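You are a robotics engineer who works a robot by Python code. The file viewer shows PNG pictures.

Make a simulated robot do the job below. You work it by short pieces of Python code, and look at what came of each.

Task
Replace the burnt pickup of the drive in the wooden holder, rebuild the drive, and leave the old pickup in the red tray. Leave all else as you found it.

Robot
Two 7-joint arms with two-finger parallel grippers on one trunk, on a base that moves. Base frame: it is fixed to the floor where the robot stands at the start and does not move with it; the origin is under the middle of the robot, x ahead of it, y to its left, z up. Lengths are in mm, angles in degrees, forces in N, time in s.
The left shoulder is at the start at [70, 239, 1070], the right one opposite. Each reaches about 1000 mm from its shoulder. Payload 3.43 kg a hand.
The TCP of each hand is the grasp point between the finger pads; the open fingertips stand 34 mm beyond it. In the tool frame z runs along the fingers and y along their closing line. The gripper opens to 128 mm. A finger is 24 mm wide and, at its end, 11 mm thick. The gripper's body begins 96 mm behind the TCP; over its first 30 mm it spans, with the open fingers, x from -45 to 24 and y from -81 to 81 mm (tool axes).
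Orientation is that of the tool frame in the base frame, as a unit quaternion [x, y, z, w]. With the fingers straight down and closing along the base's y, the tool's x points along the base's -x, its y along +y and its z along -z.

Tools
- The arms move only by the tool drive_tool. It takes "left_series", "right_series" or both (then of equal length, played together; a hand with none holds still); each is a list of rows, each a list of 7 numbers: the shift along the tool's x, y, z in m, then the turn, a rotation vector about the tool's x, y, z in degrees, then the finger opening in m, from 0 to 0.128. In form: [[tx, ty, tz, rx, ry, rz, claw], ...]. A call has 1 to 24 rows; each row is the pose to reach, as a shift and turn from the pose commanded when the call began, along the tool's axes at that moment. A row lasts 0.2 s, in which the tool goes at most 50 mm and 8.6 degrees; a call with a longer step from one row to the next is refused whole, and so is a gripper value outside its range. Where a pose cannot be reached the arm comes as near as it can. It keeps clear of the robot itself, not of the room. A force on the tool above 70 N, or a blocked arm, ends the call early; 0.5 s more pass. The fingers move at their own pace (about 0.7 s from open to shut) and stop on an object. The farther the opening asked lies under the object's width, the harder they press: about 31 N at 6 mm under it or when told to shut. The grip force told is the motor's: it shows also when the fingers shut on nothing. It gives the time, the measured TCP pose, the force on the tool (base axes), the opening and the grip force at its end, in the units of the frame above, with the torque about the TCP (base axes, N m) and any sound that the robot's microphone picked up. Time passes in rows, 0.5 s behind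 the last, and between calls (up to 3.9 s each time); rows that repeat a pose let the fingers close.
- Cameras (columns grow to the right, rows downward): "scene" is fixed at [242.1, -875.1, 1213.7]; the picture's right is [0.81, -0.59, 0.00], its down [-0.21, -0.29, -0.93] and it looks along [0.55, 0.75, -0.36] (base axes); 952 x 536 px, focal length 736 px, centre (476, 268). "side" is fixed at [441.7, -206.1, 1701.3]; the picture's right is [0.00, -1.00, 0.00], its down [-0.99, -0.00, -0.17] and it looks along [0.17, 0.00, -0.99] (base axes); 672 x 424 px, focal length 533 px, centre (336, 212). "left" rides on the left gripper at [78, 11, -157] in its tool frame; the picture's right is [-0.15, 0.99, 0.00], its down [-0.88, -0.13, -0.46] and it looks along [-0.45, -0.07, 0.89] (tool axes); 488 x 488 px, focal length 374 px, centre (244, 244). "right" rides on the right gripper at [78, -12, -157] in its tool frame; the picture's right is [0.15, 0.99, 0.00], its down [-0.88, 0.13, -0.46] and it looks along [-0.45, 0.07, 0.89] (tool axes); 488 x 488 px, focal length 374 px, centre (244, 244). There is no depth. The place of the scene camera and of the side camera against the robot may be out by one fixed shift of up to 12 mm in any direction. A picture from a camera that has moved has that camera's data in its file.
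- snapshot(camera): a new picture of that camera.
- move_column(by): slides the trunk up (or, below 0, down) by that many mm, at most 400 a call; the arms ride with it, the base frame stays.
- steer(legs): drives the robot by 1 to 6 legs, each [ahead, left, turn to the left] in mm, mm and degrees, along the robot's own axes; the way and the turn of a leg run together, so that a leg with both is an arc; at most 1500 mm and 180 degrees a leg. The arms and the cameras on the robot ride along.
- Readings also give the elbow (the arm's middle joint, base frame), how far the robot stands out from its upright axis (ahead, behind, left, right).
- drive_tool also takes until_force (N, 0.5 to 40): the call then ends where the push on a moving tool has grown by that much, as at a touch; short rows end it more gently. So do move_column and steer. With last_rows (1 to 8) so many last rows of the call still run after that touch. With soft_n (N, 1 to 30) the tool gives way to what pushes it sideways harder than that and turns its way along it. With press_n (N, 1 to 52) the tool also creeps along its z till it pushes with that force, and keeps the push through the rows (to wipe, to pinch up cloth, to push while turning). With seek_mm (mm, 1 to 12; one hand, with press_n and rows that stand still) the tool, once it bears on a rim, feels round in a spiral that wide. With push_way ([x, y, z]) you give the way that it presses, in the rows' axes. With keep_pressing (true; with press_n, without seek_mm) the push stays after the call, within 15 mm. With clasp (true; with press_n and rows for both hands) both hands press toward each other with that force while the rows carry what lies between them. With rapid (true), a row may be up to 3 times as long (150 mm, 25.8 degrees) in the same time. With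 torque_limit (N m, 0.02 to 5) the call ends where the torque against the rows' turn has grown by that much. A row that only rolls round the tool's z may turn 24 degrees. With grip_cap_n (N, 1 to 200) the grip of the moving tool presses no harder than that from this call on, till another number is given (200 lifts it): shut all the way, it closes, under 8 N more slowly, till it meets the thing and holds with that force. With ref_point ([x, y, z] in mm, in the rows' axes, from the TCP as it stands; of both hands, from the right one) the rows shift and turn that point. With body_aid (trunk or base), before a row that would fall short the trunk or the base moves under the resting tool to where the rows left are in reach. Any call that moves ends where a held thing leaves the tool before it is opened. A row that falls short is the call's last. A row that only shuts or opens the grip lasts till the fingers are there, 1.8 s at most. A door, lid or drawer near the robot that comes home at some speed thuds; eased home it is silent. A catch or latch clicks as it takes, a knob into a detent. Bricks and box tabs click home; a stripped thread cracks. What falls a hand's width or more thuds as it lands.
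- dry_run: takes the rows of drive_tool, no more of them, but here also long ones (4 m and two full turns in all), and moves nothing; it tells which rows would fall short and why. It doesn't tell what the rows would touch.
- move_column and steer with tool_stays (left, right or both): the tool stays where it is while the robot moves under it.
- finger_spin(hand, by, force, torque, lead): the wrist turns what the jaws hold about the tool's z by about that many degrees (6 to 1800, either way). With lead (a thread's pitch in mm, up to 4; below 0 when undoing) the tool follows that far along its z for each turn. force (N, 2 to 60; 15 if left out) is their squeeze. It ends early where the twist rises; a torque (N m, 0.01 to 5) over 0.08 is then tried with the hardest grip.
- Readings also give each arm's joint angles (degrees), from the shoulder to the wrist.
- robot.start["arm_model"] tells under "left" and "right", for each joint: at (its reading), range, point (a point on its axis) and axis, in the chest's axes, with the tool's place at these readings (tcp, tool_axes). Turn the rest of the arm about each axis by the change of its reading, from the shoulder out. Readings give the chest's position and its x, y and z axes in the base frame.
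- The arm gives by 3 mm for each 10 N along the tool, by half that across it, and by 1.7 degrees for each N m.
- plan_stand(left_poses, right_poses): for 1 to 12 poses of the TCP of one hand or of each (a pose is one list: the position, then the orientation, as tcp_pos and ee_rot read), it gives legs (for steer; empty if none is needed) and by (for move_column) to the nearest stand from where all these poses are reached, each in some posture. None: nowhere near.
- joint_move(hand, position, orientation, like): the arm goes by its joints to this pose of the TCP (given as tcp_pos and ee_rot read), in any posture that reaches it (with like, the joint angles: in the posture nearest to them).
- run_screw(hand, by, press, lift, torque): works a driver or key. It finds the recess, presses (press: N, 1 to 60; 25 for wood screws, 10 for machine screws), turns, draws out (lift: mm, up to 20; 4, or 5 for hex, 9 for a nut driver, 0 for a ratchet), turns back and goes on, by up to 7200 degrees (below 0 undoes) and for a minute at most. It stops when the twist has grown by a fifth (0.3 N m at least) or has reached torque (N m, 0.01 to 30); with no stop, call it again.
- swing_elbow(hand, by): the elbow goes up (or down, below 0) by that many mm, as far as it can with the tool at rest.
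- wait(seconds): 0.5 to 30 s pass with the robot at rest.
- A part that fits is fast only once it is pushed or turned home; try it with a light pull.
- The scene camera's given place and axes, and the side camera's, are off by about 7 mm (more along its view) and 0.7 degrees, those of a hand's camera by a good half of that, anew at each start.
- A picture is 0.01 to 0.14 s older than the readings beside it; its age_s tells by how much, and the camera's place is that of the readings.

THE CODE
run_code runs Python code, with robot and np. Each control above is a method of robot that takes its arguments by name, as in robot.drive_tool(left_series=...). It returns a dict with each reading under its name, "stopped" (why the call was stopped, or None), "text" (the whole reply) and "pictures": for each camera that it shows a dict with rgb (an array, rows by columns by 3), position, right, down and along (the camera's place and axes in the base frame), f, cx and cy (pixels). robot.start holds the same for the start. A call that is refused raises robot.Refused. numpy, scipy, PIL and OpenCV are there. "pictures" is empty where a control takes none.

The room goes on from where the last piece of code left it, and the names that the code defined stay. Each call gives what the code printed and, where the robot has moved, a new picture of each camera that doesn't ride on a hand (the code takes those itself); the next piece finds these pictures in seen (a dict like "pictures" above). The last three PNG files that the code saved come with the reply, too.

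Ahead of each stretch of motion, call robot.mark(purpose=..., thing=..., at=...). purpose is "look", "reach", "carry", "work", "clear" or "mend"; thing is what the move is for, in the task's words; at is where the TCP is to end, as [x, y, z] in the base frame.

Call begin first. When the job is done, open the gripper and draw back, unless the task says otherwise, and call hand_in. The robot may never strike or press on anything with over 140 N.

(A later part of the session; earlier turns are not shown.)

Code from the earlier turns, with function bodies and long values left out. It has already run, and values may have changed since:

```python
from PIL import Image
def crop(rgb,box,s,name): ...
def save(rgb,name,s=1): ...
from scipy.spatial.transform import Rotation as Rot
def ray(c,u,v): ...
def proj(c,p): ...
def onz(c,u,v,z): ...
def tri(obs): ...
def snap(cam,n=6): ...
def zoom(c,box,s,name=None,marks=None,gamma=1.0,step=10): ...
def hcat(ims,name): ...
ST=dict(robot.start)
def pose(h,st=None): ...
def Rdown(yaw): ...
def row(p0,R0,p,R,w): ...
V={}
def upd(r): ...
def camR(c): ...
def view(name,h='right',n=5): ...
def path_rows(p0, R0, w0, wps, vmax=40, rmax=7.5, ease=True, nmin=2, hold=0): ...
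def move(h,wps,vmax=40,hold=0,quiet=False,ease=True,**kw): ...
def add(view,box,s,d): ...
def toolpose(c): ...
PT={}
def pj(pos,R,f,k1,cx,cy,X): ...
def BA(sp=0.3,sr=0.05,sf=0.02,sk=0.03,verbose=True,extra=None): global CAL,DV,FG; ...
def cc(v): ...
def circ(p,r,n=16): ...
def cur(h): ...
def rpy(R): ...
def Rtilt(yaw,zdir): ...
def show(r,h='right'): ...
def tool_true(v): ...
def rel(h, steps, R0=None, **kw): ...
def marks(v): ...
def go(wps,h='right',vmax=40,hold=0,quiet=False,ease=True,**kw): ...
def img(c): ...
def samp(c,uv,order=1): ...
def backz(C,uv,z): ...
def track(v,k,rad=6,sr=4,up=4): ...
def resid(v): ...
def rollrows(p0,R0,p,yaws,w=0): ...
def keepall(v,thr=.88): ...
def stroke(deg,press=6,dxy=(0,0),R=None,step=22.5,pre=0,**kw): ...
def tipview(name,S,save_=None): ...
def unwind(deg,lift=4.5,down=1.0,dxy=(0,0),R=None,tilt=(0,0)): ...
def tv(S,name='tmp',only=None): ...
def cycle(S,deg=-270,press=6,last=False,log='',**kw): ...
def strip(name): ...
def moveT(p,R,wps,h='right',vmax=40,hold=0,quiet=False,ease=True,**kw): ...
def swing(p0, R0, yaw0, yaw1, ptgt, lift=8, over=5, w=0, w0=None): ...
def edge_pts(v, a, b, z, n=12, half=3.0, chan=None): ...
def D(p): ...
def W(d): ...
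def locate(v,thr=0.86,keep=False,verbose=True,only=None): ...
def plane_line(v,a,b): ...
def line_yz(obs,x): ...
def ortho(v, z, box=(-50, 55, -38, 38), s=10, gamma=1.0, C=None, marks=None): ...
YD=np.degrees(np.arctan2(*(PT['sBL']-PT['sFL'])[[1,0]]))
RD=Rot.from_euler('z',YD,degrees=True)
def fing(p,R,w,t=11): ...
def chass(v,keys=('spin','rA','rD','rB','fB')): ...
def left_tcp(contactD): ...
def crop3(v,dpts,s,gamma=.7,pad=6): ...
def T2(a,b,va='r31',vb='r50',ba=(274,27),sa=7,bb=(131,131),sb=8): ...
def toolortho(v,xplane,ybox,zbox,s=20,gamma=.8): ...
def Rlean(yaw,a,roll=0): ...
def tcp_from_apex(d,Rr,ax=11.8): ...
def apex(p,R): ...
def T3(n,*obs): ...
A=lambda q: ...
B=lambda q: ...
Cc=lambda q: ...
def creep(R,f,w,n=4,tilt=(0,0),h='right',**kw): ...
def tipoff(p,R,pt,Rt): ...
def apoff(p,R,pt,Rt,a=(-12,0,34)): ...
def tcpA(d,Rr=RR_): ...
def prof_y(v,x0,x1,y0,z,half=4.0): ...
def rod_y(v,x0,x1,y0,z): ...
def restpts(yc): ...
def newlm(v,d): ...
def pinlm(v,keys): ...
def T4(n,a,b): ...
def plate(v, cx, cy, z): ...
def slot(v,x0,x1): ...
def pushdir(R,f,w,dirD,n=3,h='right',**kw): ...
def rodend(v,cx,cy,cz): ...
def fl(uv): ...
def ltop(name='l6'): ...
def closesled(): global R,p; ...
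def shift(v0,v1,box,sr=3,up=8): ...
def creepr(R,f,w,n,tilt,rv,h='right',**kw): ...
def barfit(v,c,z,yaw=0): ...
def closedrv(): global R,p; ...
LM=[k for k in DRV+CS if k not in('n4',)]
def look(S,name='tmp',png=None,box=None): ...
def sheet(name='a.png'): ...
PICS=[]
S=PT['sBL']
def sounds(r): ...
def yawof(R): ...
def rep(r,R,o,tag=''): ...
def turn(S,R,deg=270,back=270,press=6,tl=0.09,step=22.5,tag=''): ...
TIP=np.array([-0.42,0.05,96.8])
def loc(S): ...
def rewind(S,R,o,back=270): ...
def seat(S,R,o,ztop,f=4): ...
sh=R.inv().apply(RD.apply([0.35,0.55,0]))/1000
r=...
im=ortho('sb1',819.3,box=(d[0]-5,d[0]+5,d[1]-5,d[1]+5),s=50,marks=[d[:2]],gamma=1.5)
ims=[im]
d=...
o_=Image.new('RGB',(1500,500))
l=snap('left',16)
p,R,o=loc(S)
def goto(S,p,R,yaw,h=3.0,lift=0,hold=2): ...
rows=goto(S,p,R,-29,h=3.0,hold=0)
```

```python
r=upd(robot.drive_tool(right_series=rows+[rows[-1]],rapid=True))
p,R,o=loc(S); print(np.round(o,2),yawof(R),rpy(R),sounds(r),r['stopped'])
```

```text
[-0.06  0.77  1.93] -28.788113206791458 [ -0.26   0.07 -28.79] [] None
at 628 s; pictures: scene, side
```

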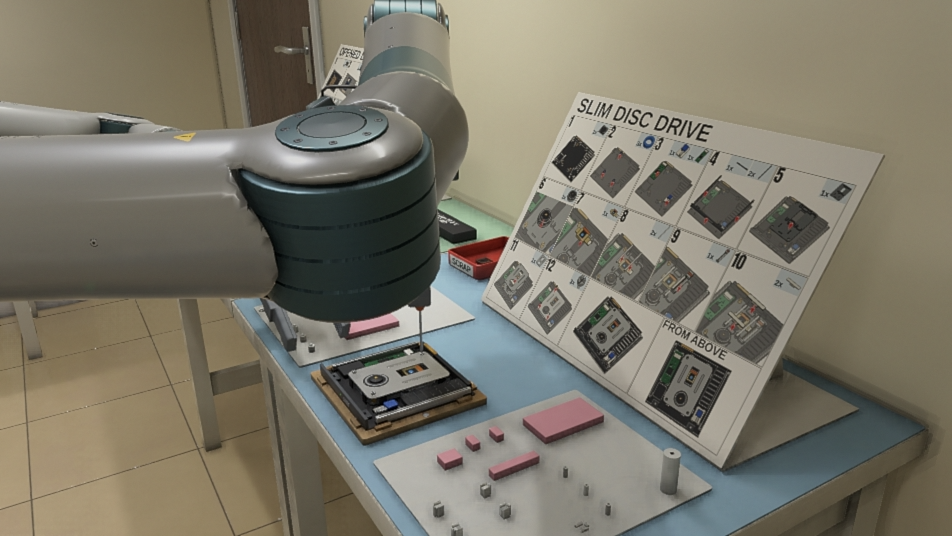

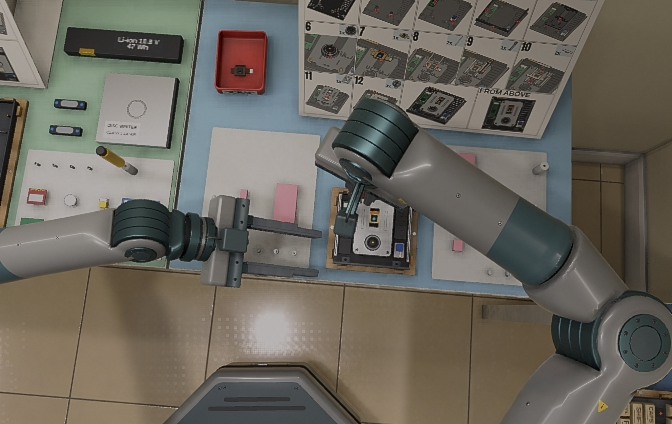

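```python
PICS.clear()
p,R,o=seat(S,R,o,0.0,f=4); sheet('a.png')
```

```text
seat t 629.0 off [-0.34 -0.11 -0.26] yaw -28.9 tilt [-0.15  0.06] F [0.0, -0.3, 5.2] T [0.0, 0.0, 0.01] None []
at 629 s; pictures: scene, side, a.png
```

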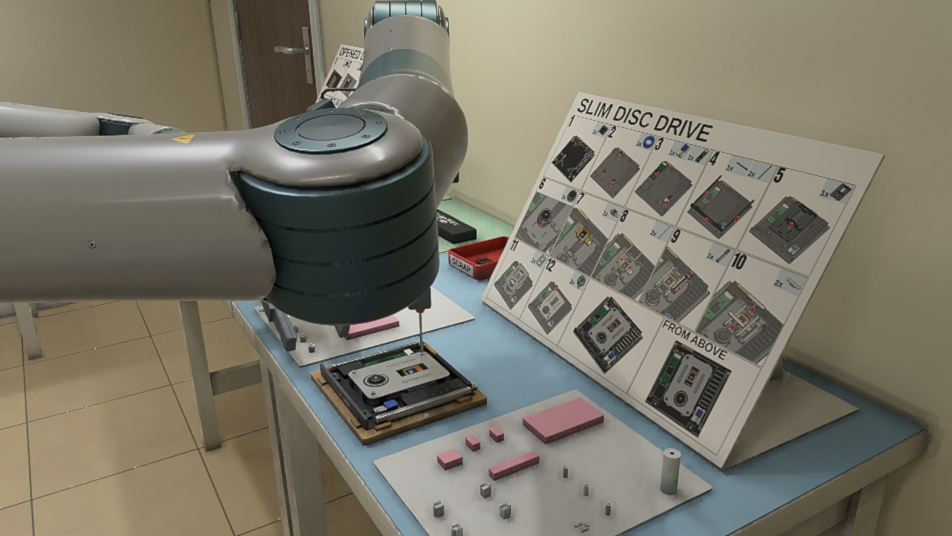

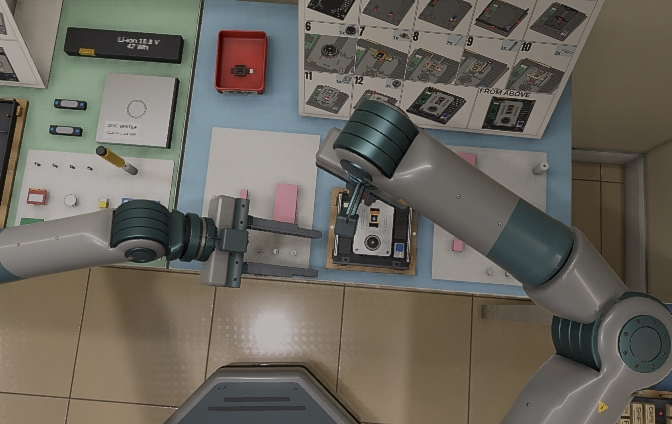

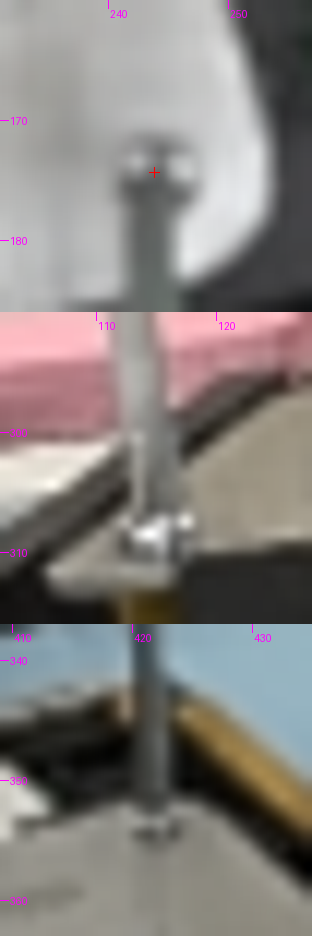

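```python
r=stroke(60,press=6,R=R,step=7.5,torque_limit=0.08)
p,R,o=look(S); rep(r,R,o,'a'); sheet('a.png')
```

```text
a t 631.1 off [ 0.01 -0.75 -0.63] yaw -88.4 tilt [-0.04 -0.31] F [-0.2, -0.2, 6.9] T [-0.08, -0.03, 0.03] None []
at 631 s; pictures: scene, side, a.png
```

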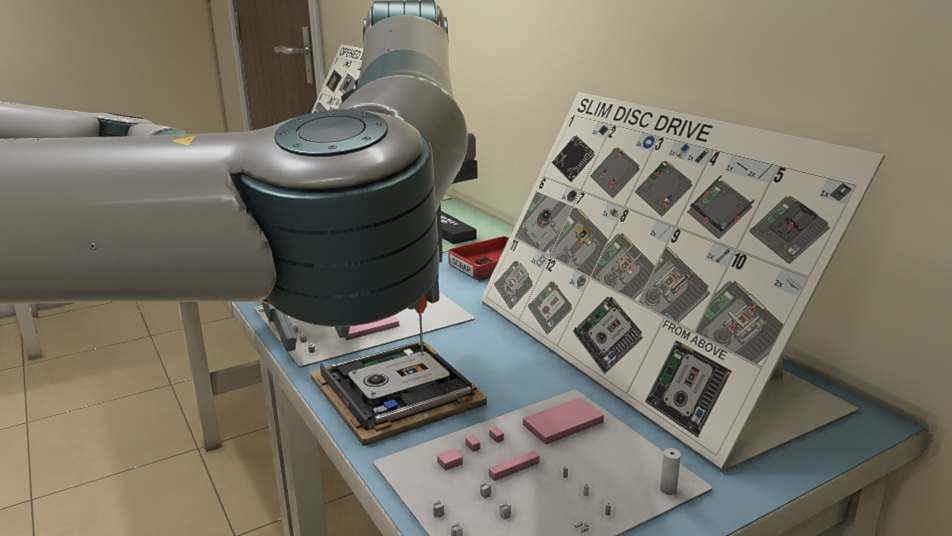

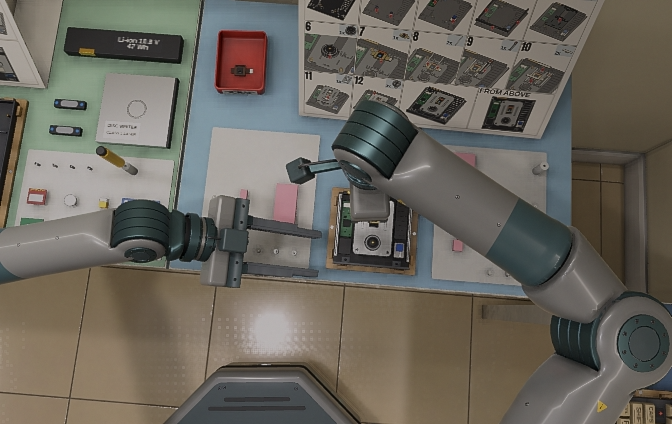

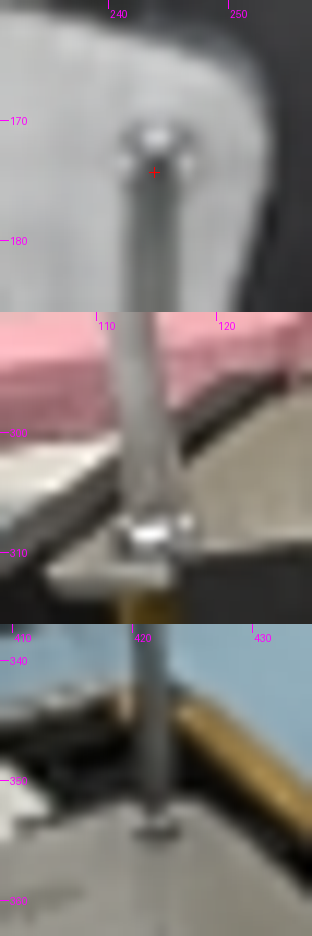

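```python
def stroke2(deg,press,R,dxy=(0,0),step=8.0,tl=0.08,ecc=True):
    sh=R.inv().apply(RD.apply([dxy[0],dxy[1],0])); sh[2]=0
    n=int(np.ceil(abs(deg)/step)); e=np.array([TIP[0],TIP[1],0])*ecc
    rows=[]
    for i in range(n):
        a=deg*(i+1)/n; s=sh*min(1,(i+1)/2)+e-Rot.from_euler('z',a,degrees=True).apply(e)
        rows.append([*(s/1000),0,0,a,0])
    kw={'torque_limit':tl} if tl else {}
    return upd(robot.drive_tool(right_series=rows,press_n=press,**kw))
r=stroke2(56,6,R,dxy=(0,0.75),step=7)
p,R,o=look(S); rep(r,R,o,'b'); sheet('a.png')
```

```text
b t 633.2 off [ 0.17 -0.02  0.11] yaw -144.3 tilt [-0.02 -0.06] F [-0.3, 0.2, 7.3] T [0.06, -0.03, 0.0] None []
at 633 s; pictures: scene, side, a.png
```

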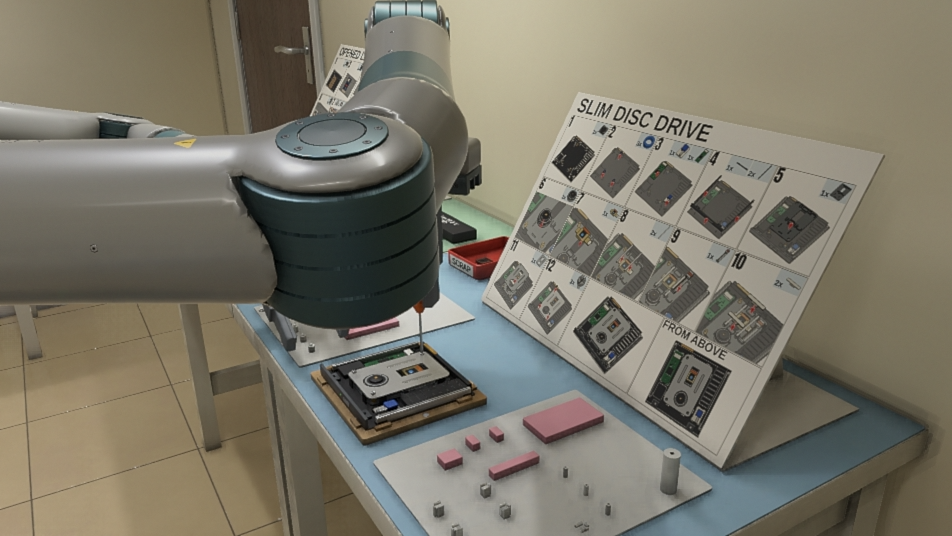

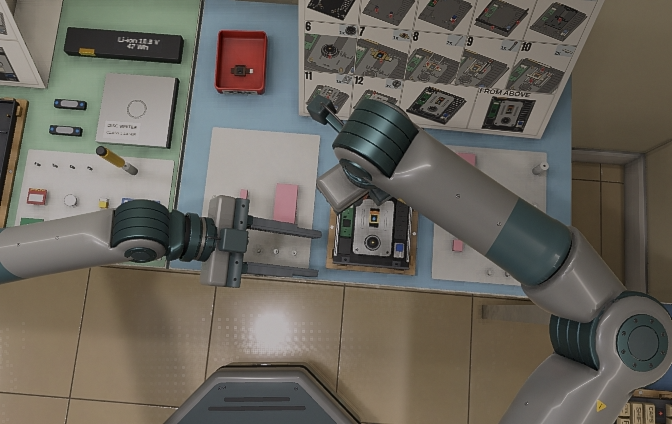

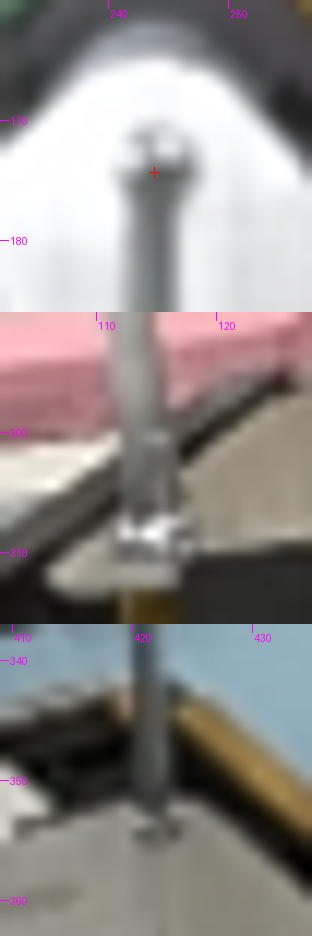

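```python
view('q1',n=24); p,R=locate('q1',only=LM,thr=.8); t=p+R.apply(TIP); C=cc('q1')
l=snap('left',24); s=snap('scene',24)
ims=[zoom(V['q1'],(234,164,254,194),22,marks=[proj(C,t),proj(C,S)],step=2,gamma=1.6),zoom(l['f32'][::-1,::-1],(104,286,124,316),22,step=2),zoom(s,(411,332,431,362),22,step=2)]
o_=Image.new('RGB',(440*3,660)); [o_.paste(i,(440*j,0)) for j,i in enumerate(ims)]; o_.save('a.png')
print(RD.inv().apply(t-S), l['position'], l['right'], np.linalg.norm(l['position']-S))
zoom(V['sb1'],(230,160,254,194),22,'b.png',marks=[proj(cc('sb1'),S),proj(C,t)],step=2,gamma=1.6)
```

```text
q1 n 18 med 0.47 dv [-0.    1.56  0.75  0.04  0.    0.4 ] TCP [ 613.16 -245.2   916.23] D [ 40.58  25.29 916.23] rpy [  -0.02   -0.06 -144.28] out ['cC', 'pB', 'yA_cov_seat', 'n3', 'n7', 'n8']
[ 0.18 -0.04  0.13] [553.8  29.5 868.2] [ 0.98 -0.16  0.13] 285.38625057705667
at 633 s; pictures: a.png, b.png
```

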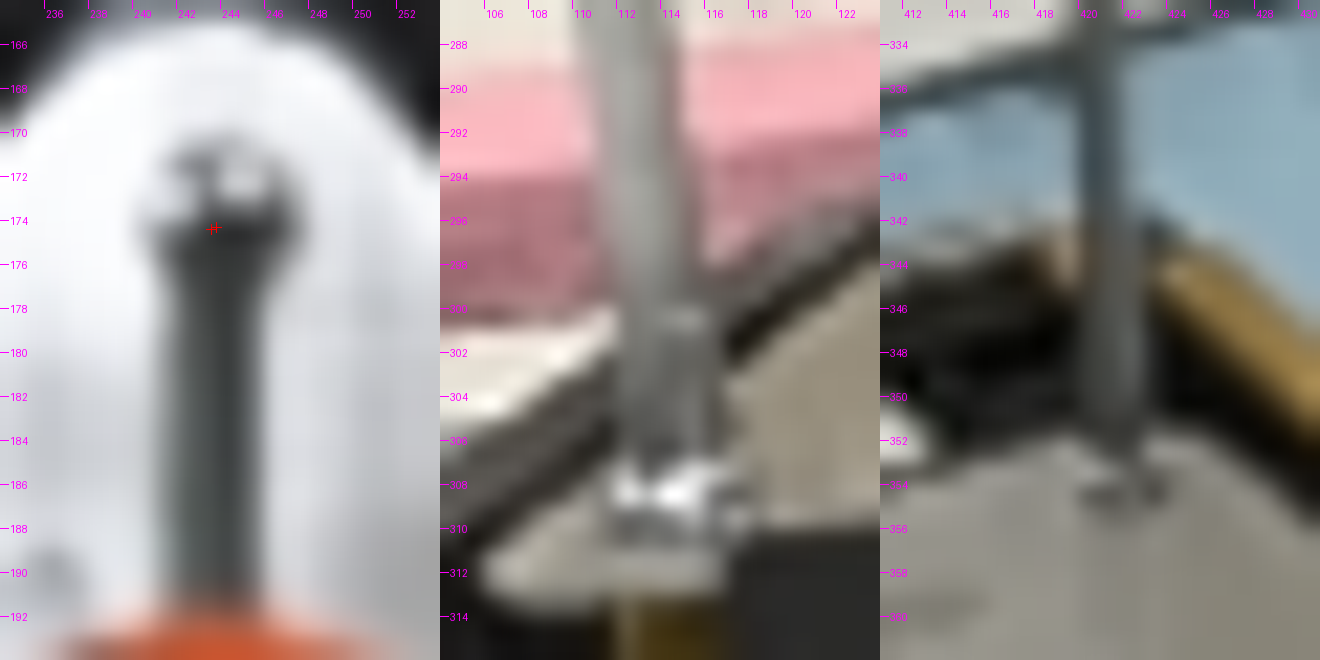

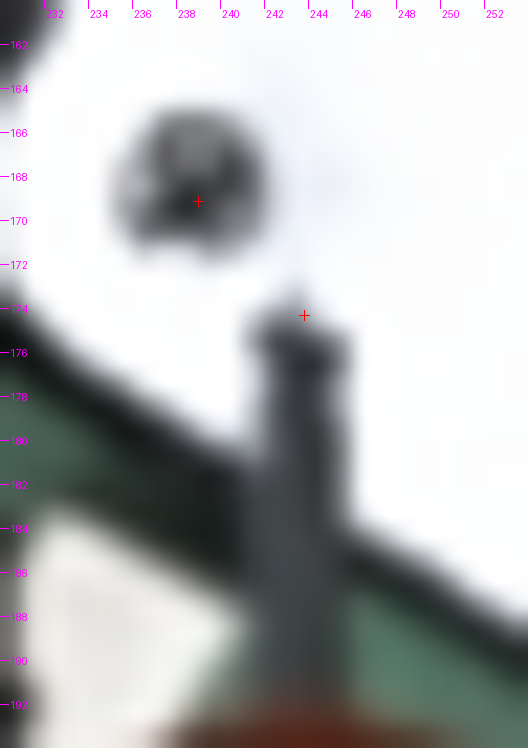

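```python
r=stroke2(-24,5,R,dxy=(0.1,-0.1),step=4,tl=None)
p,R,o=look(S); rep(r,R,o,'c'); sheet('a.png')
```

```text
c t 635.1 off [-0.06 -0.04 -0.02] yaw -120.8 tilt [-0.28  0.  ] F [-0.7, 0.6, 3.6] T [0.03, -0.02, 0.01] None []
at 635 s; pictures: scene, side, a.png
```

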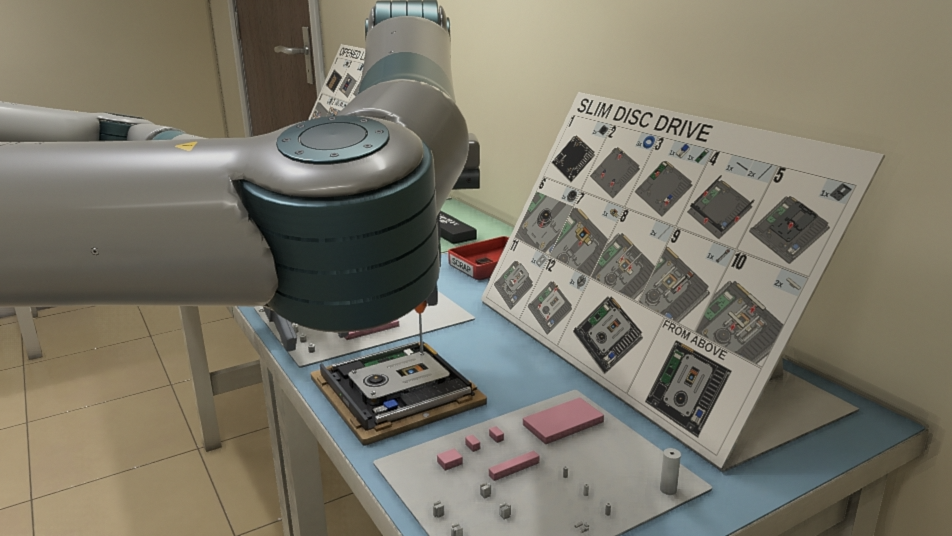

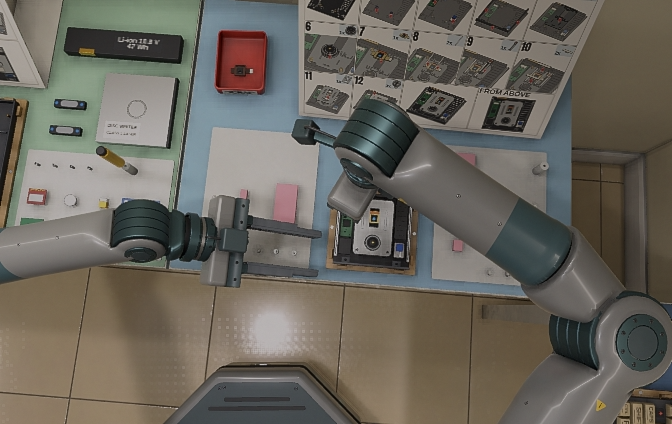

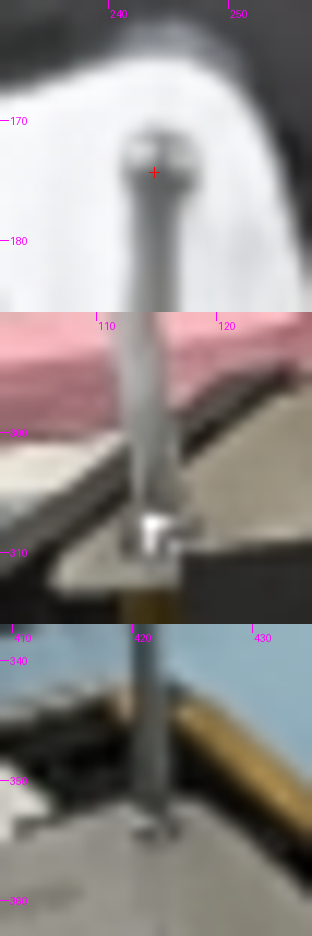

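```python
def nudge(dt,press=4,wig=3,n=4):
    rows=[[dt[0]*(i+1)/n/1000,dt[1]*(i+1)/n/1000,0,0,0,wig*(1 if i%2==0 else -1),0] for i in range(n)]
    rows+=[[dt[0]/1000,dt[1]/1000,0,0,0,0,0]]*2
    return upd(robot.drive_tool(right_series=rows,press_n=press))
r=nudge((0.5,0.5))
p,R,o=look(S); rep(r,R,o,'d'); print(r['right_tcp_pos']); sheet('a.png')
```

```text
d t 636.6 off [ 0.46 -0.05 -1.18] yaw -120.6 tilt [-0.09 -0.44] F [0.0, -1.0, 2.9] T [-0.03, 0.03, 0.03] None []
[613.1, -244.6, 915.5]
at 637 s; pictures: scene, side, a.png
```

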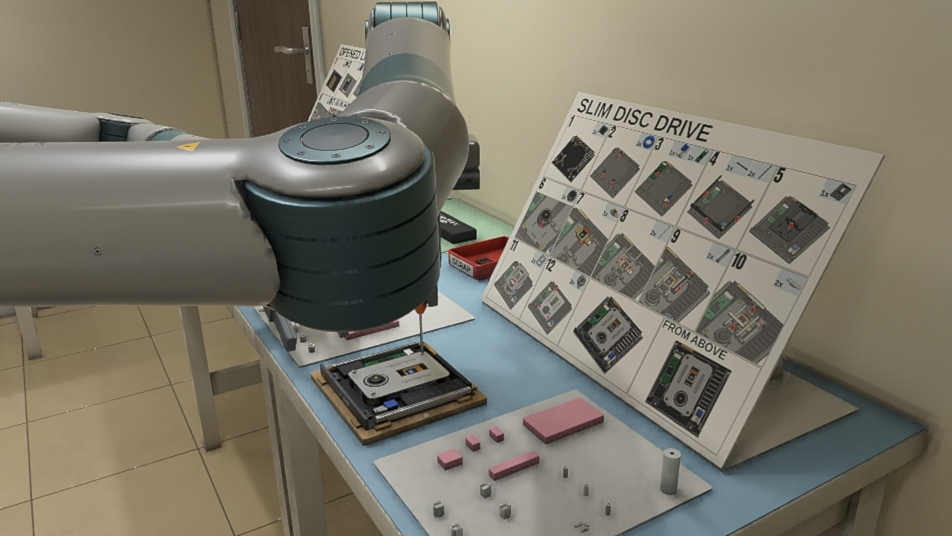

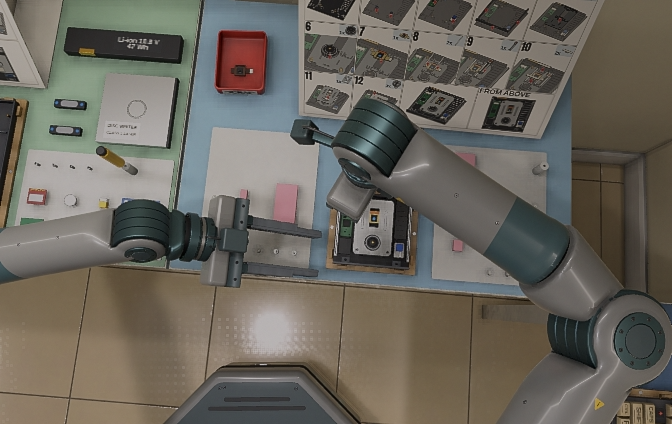

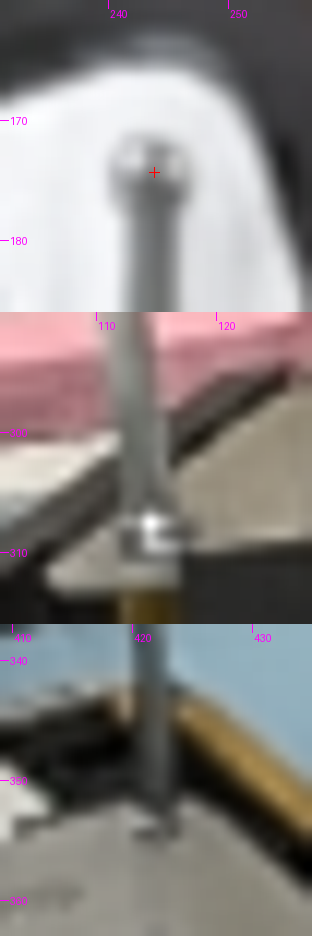

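```python
r=stroke2(152,10,R,dxy=(0,0),step=8,tl=0.08)
p,R,o=look(S); rep(r,R,o,'e'); print(r['right_tcp_pos']); sheet('a.png')
```

```text
e t 638.5 off [ 0.55 -0.02 -0.51] yaw -150.0 tilt [-0.11 -0.25] F [0.5, 0.2, 0.5] T [-0.02, -0.03, 0.01] stopped in row 5 (right hand): the torque grew by the amount asked; the commanded pose is now the measured one ['stopped in row 5 (right hand): the torque grew by the amount asked; the commanded pose is now the measured one']
[613.3, -245.1, 915.5]
at 638 s; pictures: scene, side, a.png
```

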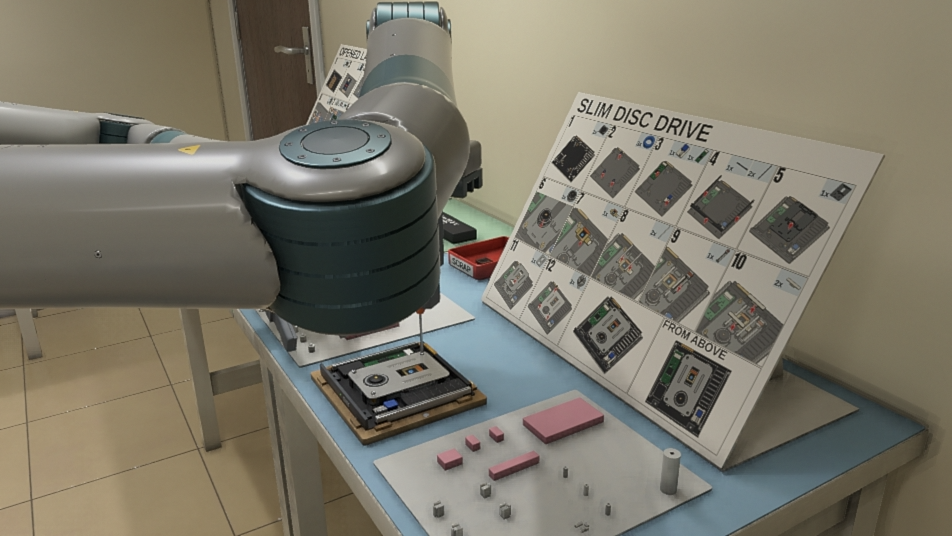

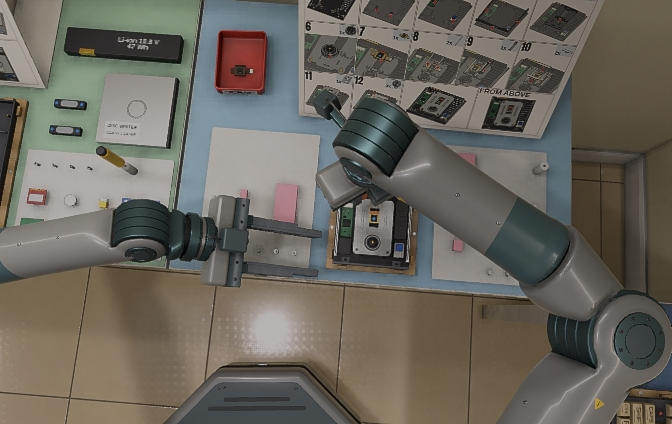

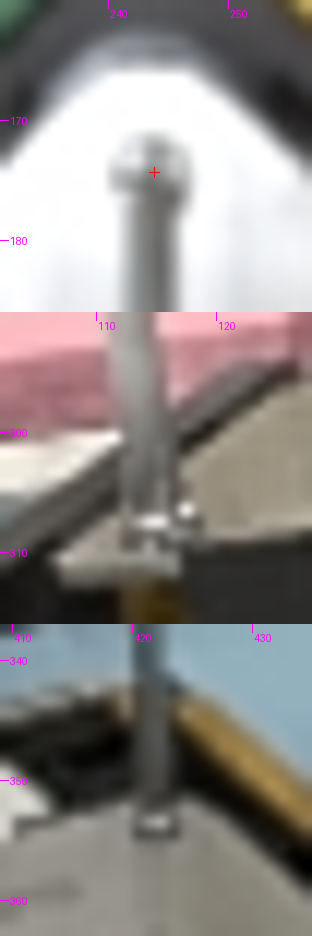

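```python
def snug(deg=60,press=12,step=3,tl=0.14,pre=3):
    n=int(round(deg/step)); e=np.array([TIP[0],TIP[1],0])
    rows=[[0]*7]*pre
    for i in range(n):
        a=deg*(i+1)/n; s=e-Rot.from_euler('z',a,degrees=True).apply(e)
        rows.append([*(s/1000),0,0,a,0])
    return upd(robot.drive_tool(right_series=rows,press_n=press,torque_limit=tl))
r=snug()
p,R,o=look(S); rep(r,R,o,'f'); print(r['right_tcp_pos']); sheet('a.png')
```

```text
f t 642.9 off [ 0.53 -0.17 -0.63] yaw -178.9 tilt [ 0.15 -0.51] F [-0.7, -0.3, 1.0] T [-0.02, 0.06, 0.01] stopped in row 14 (right hand): the torque grew by the amount asked; the commanded pose is now the measured one ['stopped in row 14 (right hand): the torque grew by the amount asked; the commanded pose is now the measured one']
[613.5, -244.8, 915.5]
at 643 s; pictures: scene, side, a.png
```

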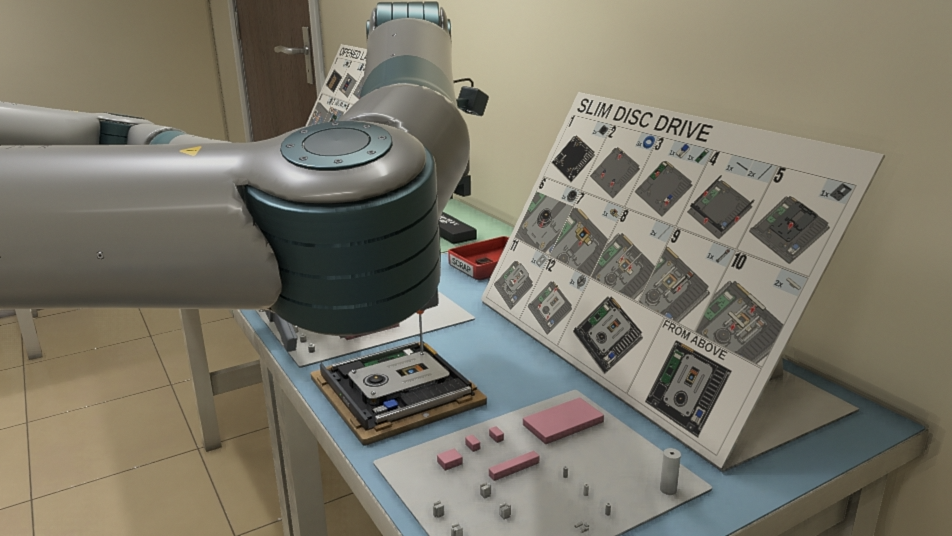

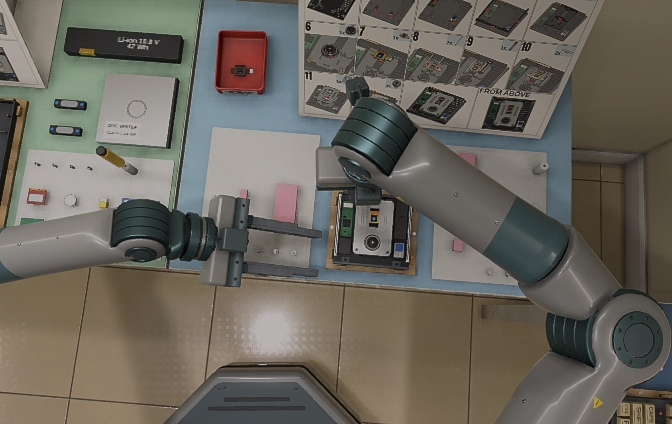

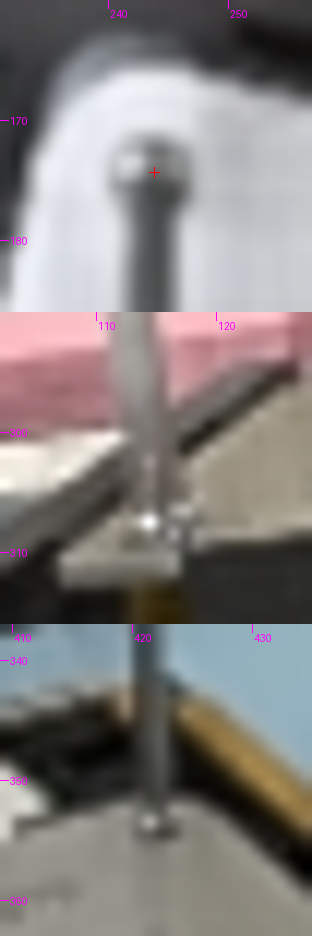

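```python
TIP0=TIP.copy(); TIP=np.array([-0.75,-0.22,96.8]); ECC=np.array([-0.5,-0.05,0])
p,R,o=loc(S); print(o)
S=PT['sFL']; LB=(214,274,240,300)
robot.mark(purpose='work',thing='front left cover screw',at=list(np.round(S+[0,0,98],1)))
def travel(S,p,R,yaw,h,lift=9):
    y0=yawof(R); n=max(int(np.ceil(abs(yaw-y0)/22.6)),4)
    tilt=(Rdown(y0)*R.inv()).as_rotvec(degrees=True)
    t0=p+R.apply(TIP); t1=S+[0,0,h]
    a=t0+[0,0,lift]; b=t1+[0,0,4]
    rows=[row(p,R,p+[0,0,lift*.6],R,0),row(p,R,p+[0,0,lift],R,0)]
    def rw(ti,t):
        Ri=Rot.from_euler('z',(yaw-y0)*t,degrees=True)*Rot.from_rotvec(tilt*min(1,2*t),degrees=True)*R
        q=(R.inv()*Ri).as_rotvec(degrees=True); want=-(yaw-y0)*t
        if abs(q[2]-want)>90:
            an=np.linalg.norm(q); q=-q/an*(360-an)
        return list(R.inv().apply(ti-Ri.apply(TIP)-p)/1000)+list(q)+[0]
    for i in range(n):
        t=(i+1)/n; u=t*t*(3-2*t); rows.append(rw(a+(b-a)*u,t))
    rows+=[rw(b+(t1-b)*t,1) for t in(.5,1,1)]
    return rows
rows=travel(S,p,R,YD,1.56+3.2,lift=10)
print(robot.dry_run(right_series=rows)['text'])
r=upd(robot.drive_tool(right_series=rows,rapid=True))
PICS.clear(); p,R,o=look(S); rep(r,R,o,'hover'); sheet('a.png')
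```

```text
[-0.14  0.05 -1.32]
every row is in reach
hover t 645.7 off [0.49 0.1  4.13] yaw -4.7 tilt [-0.11 -0.36] F [0.7, 0.0, -0.1] T [-0.02, -0.01, 0.0] None []
at 646 s; pictures: scene, side, a.png
```

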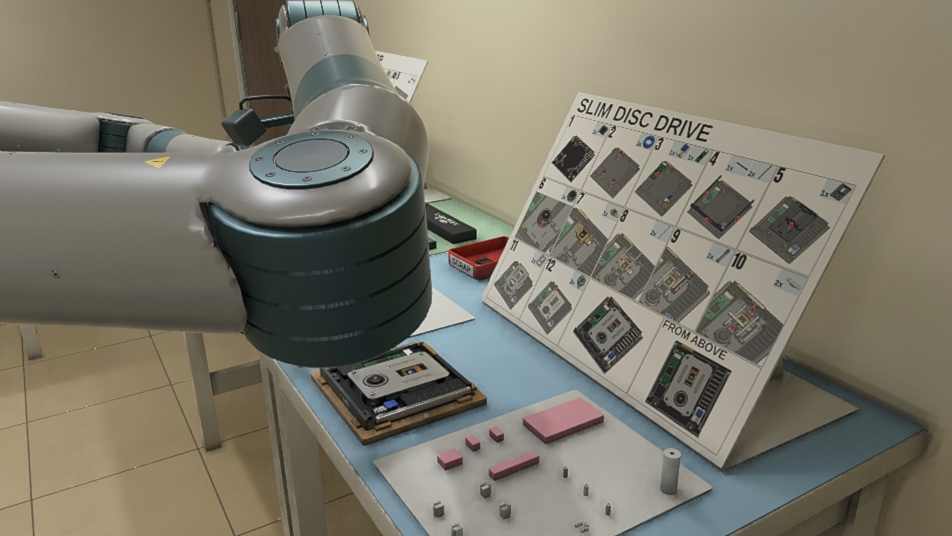

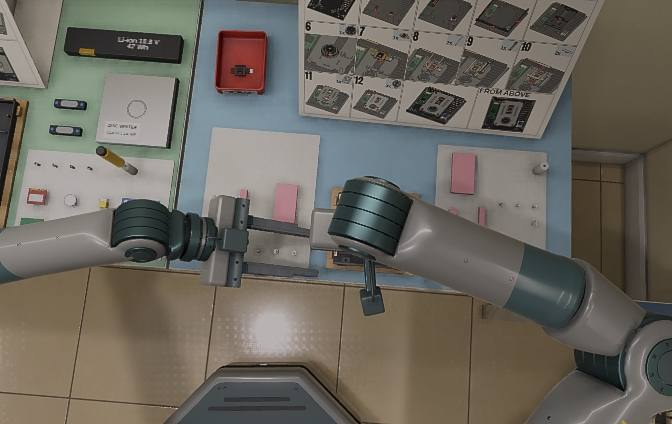

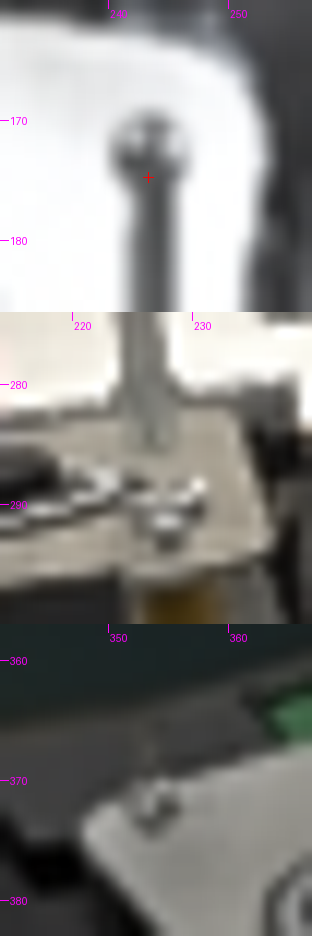

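```python
p,R,o=seat(S,R,o,1.56,f=4); print(ST['right_tcp_pos']); sheet('a.png')
```

```text
seat t 646.8 off [-0.17  0.11  1.33] yaw -4.8 tilt [ 0.01 -0.47] F [0.1, 0.8, 5.4] T [0.02, 0.01, -0.05] None []
[530.0, -239.2, 917.2]
at 647 s; pictures: scene, side, a.png
```

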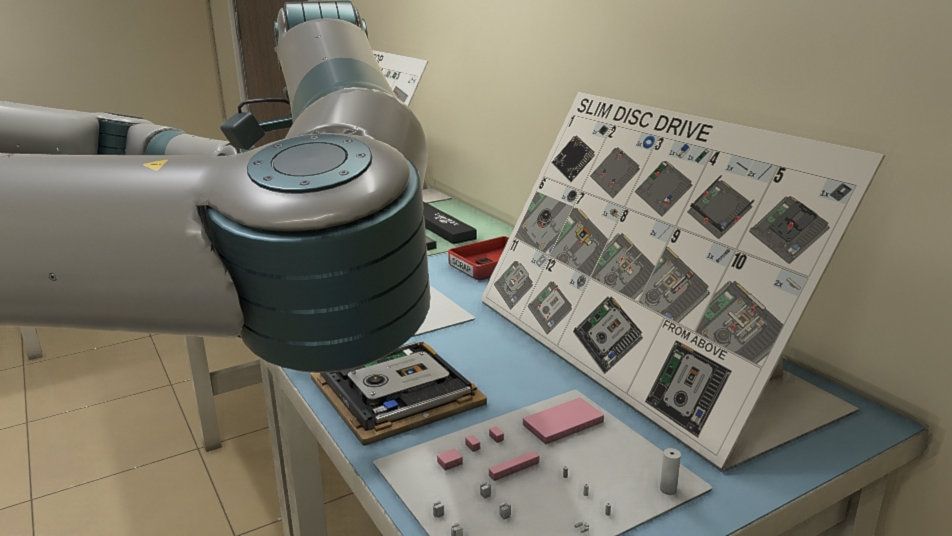

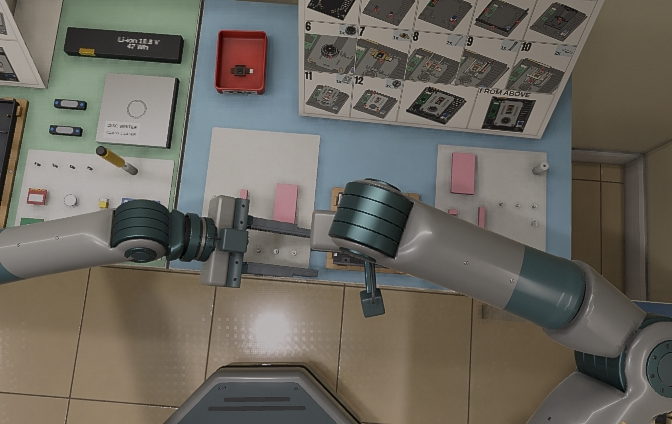

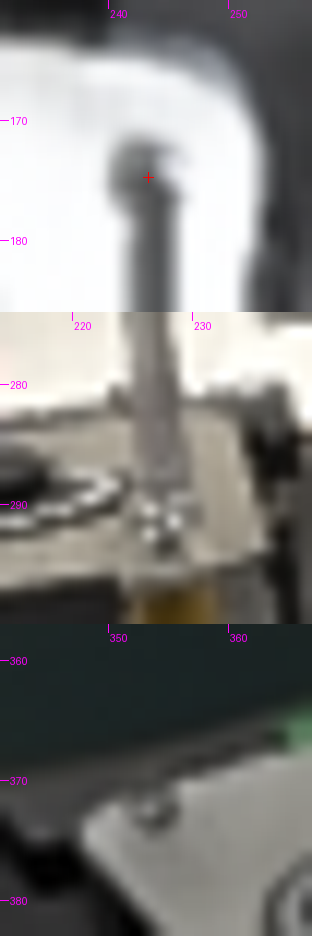

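```python
def stroke3(deg,press,R,dxy=(0,0),pre=0,slow=(5,12,24),tl=0.09,step=22.5):
    sh=R.inv().apply(RD.apply([dxy[0],dxy[1],0])); sh[2]=0
    a0=slow[-1] if slow else 0
    n=int(np.ceil((deg-a0)/step)); ang=[0]*pre+list(slow)+[a0+(deg-a0)*(i+1)/n for i in range(n)]
    def mk(e):
        return [[*((sh+e-Rot.from_euler('z',a,degrees=True).apply(e))/1000),0,0,a,0] for a in ang]
    try:
        return upd(robot.drive_tool(right_series=mk(ECC),press_n=press,torque_limit=tl))
    except robot.Refused as ex:
        print('refused:',ex)
        if np.any(dxy) and not pre: ang=[0]+ang
        return upd(robot.drive_tool(right_series=mk(ECC*0),press_n=press,torque_limit=tl))
r=stroke3(276,5,R)
p,R,o=look(S); rep(r,R,o,'FL1'); print(r['right_tcp_pos']); sheet('a.png')
```

```text
FL1 t 651.1 off [ 0.25  0.38 -0.48] yaw -281.1 tilt [-0.78 -0.02] F [0.8, -0.3, 3.3] T [-0.05, -0.11, -0.01] None []
[531.4, -239.3, 916.8]
at 651 s; pictures: scene, side, a.png
```

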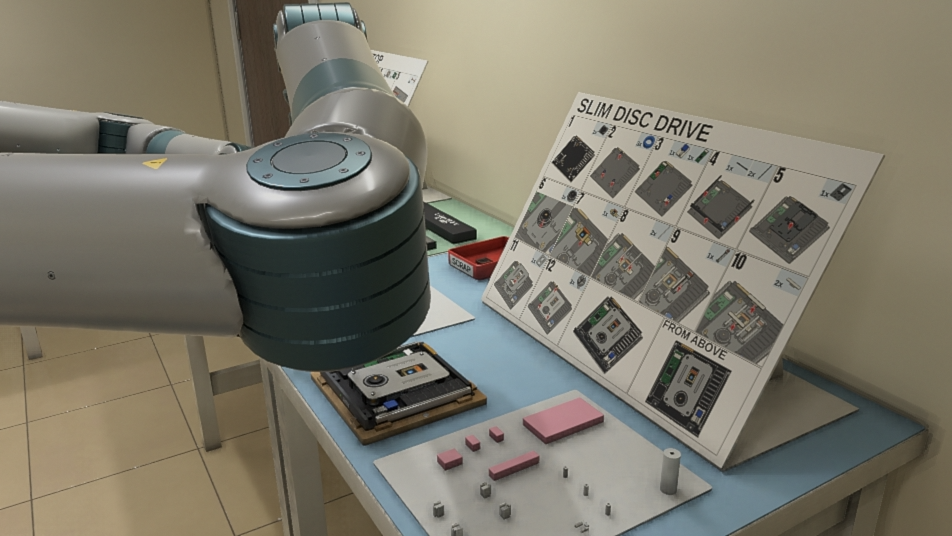

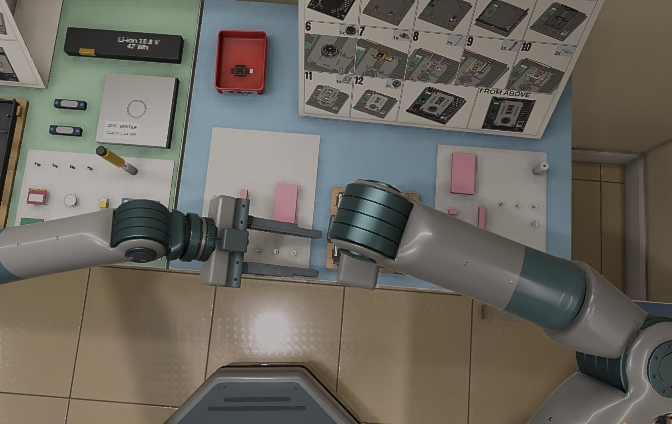

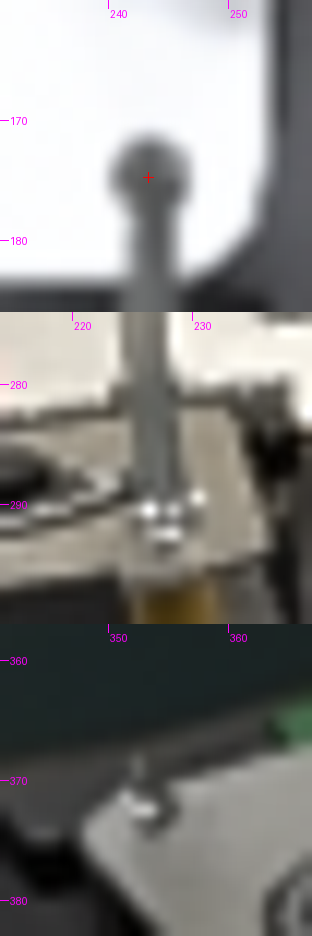

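```python
l=snap('left',16); L1=l
zoom(l['f32'][::-1,::-1],(190,200,270,310),8,'a.png')
```

```text
at 651 s; pictures: a.png
```

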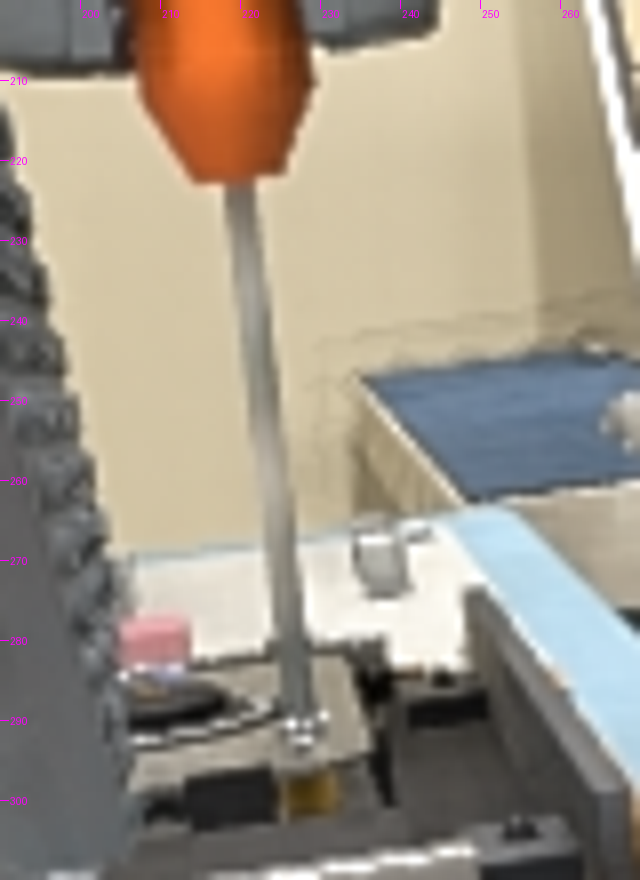

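```python
def gauge(l=None,xr=(200,245),yr=(200,250)):
    l=l or snap('left',6); a=l['f32'][::-1,::-1]
    red=a[...,0]/np.maximum(a[...,1],1)
    m=np.clip((a[...,0]-a[...,1]-28)/40,0,1)[yr[0]:yr[1],xr[0]:xr[1]]
    rows=np.where(m.sum(1)>6)[0]; yb=rows.max()
    xc=(m[yb-2]*np.arange(m.shape[1])).sum()/m[yb-2].sum()
    c=int(round(xc)); g=a[yr[0]:yr[1],xr[0]:xr[1],2]
    ys=[]
    for x in (c-4,c-3,c+3,c+4):
        col=g[yb-3:yb+6,x]; lo,hi=col[:2].mean(),col[-2:].mean()
        ys.append(yb-3+np.clip((hi-col)/(hi-lo),-.2,1.2).sum())
    return np.round([xr[0]+xc+.5,yr[0]+np.mean(ys)],2)
g1=gauge(L1); print('gauge end of stroke',g1)
def back(S,R,o,deg=276,lift=6.0,corr=True):
    tilt=(Rdown(rpy(R)[2])*R.inv()).as_rotvec(degrees=True)[:2]
    Rt=Rot.from_rotvec(R.inv().apply([*tilt,0])*(1 if np.linalg.norm(tilt)>1.0 else 0),degrees=True)
    n=int(np.ceil(deg/23.1))
    rows=[[0,0,-lift/1000,0,0,0,0]]
    for i in range(n):
        a=-deg*(i+1)/n; Ri=Rt*Rot.from_euler('z',a,degrees=True)
        q=Ri.as_rotvec(degrees=True)
        if abs(q[2]-a)>90: an=np.linalg.norm(q); q=-q/an*(360-an)
        E=np.array([ECC[0],ECC[1],96.8]); s=E-Ri.apply(E)+[0,0,-lift]
        rows.append([*(s/1000),*q,0])
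    r=upd(robot.drive_tool(right_series=rows,rapid=True))
    if sounds(r) or r['stopped']: print('back',sounds(r),r['stopped'])
    p,R,o=look(S); print('  hover',np.round(o,2),'yaw',round(yawof(R),1),rpy(R)[:2],'gauge',gauge(),r['right_tcp_pos']); return p,R,o
robot.mark(purpose='work',thing='front left cover screw',at=list(np.round(S+[0,0,96.5],1)))
p,R,o=back(S,R,o); sheet('a.png')
```

```text
gauge end of stroke [218.75 222.37]
  hover [-0.58  0.16  3.76] yaw -4.9 [-0.04 -0.36] gauge [218.79 216.2 ] [530.5, -239.0, 921.4]
at 654 s; pictures: scene, side, a.png
```

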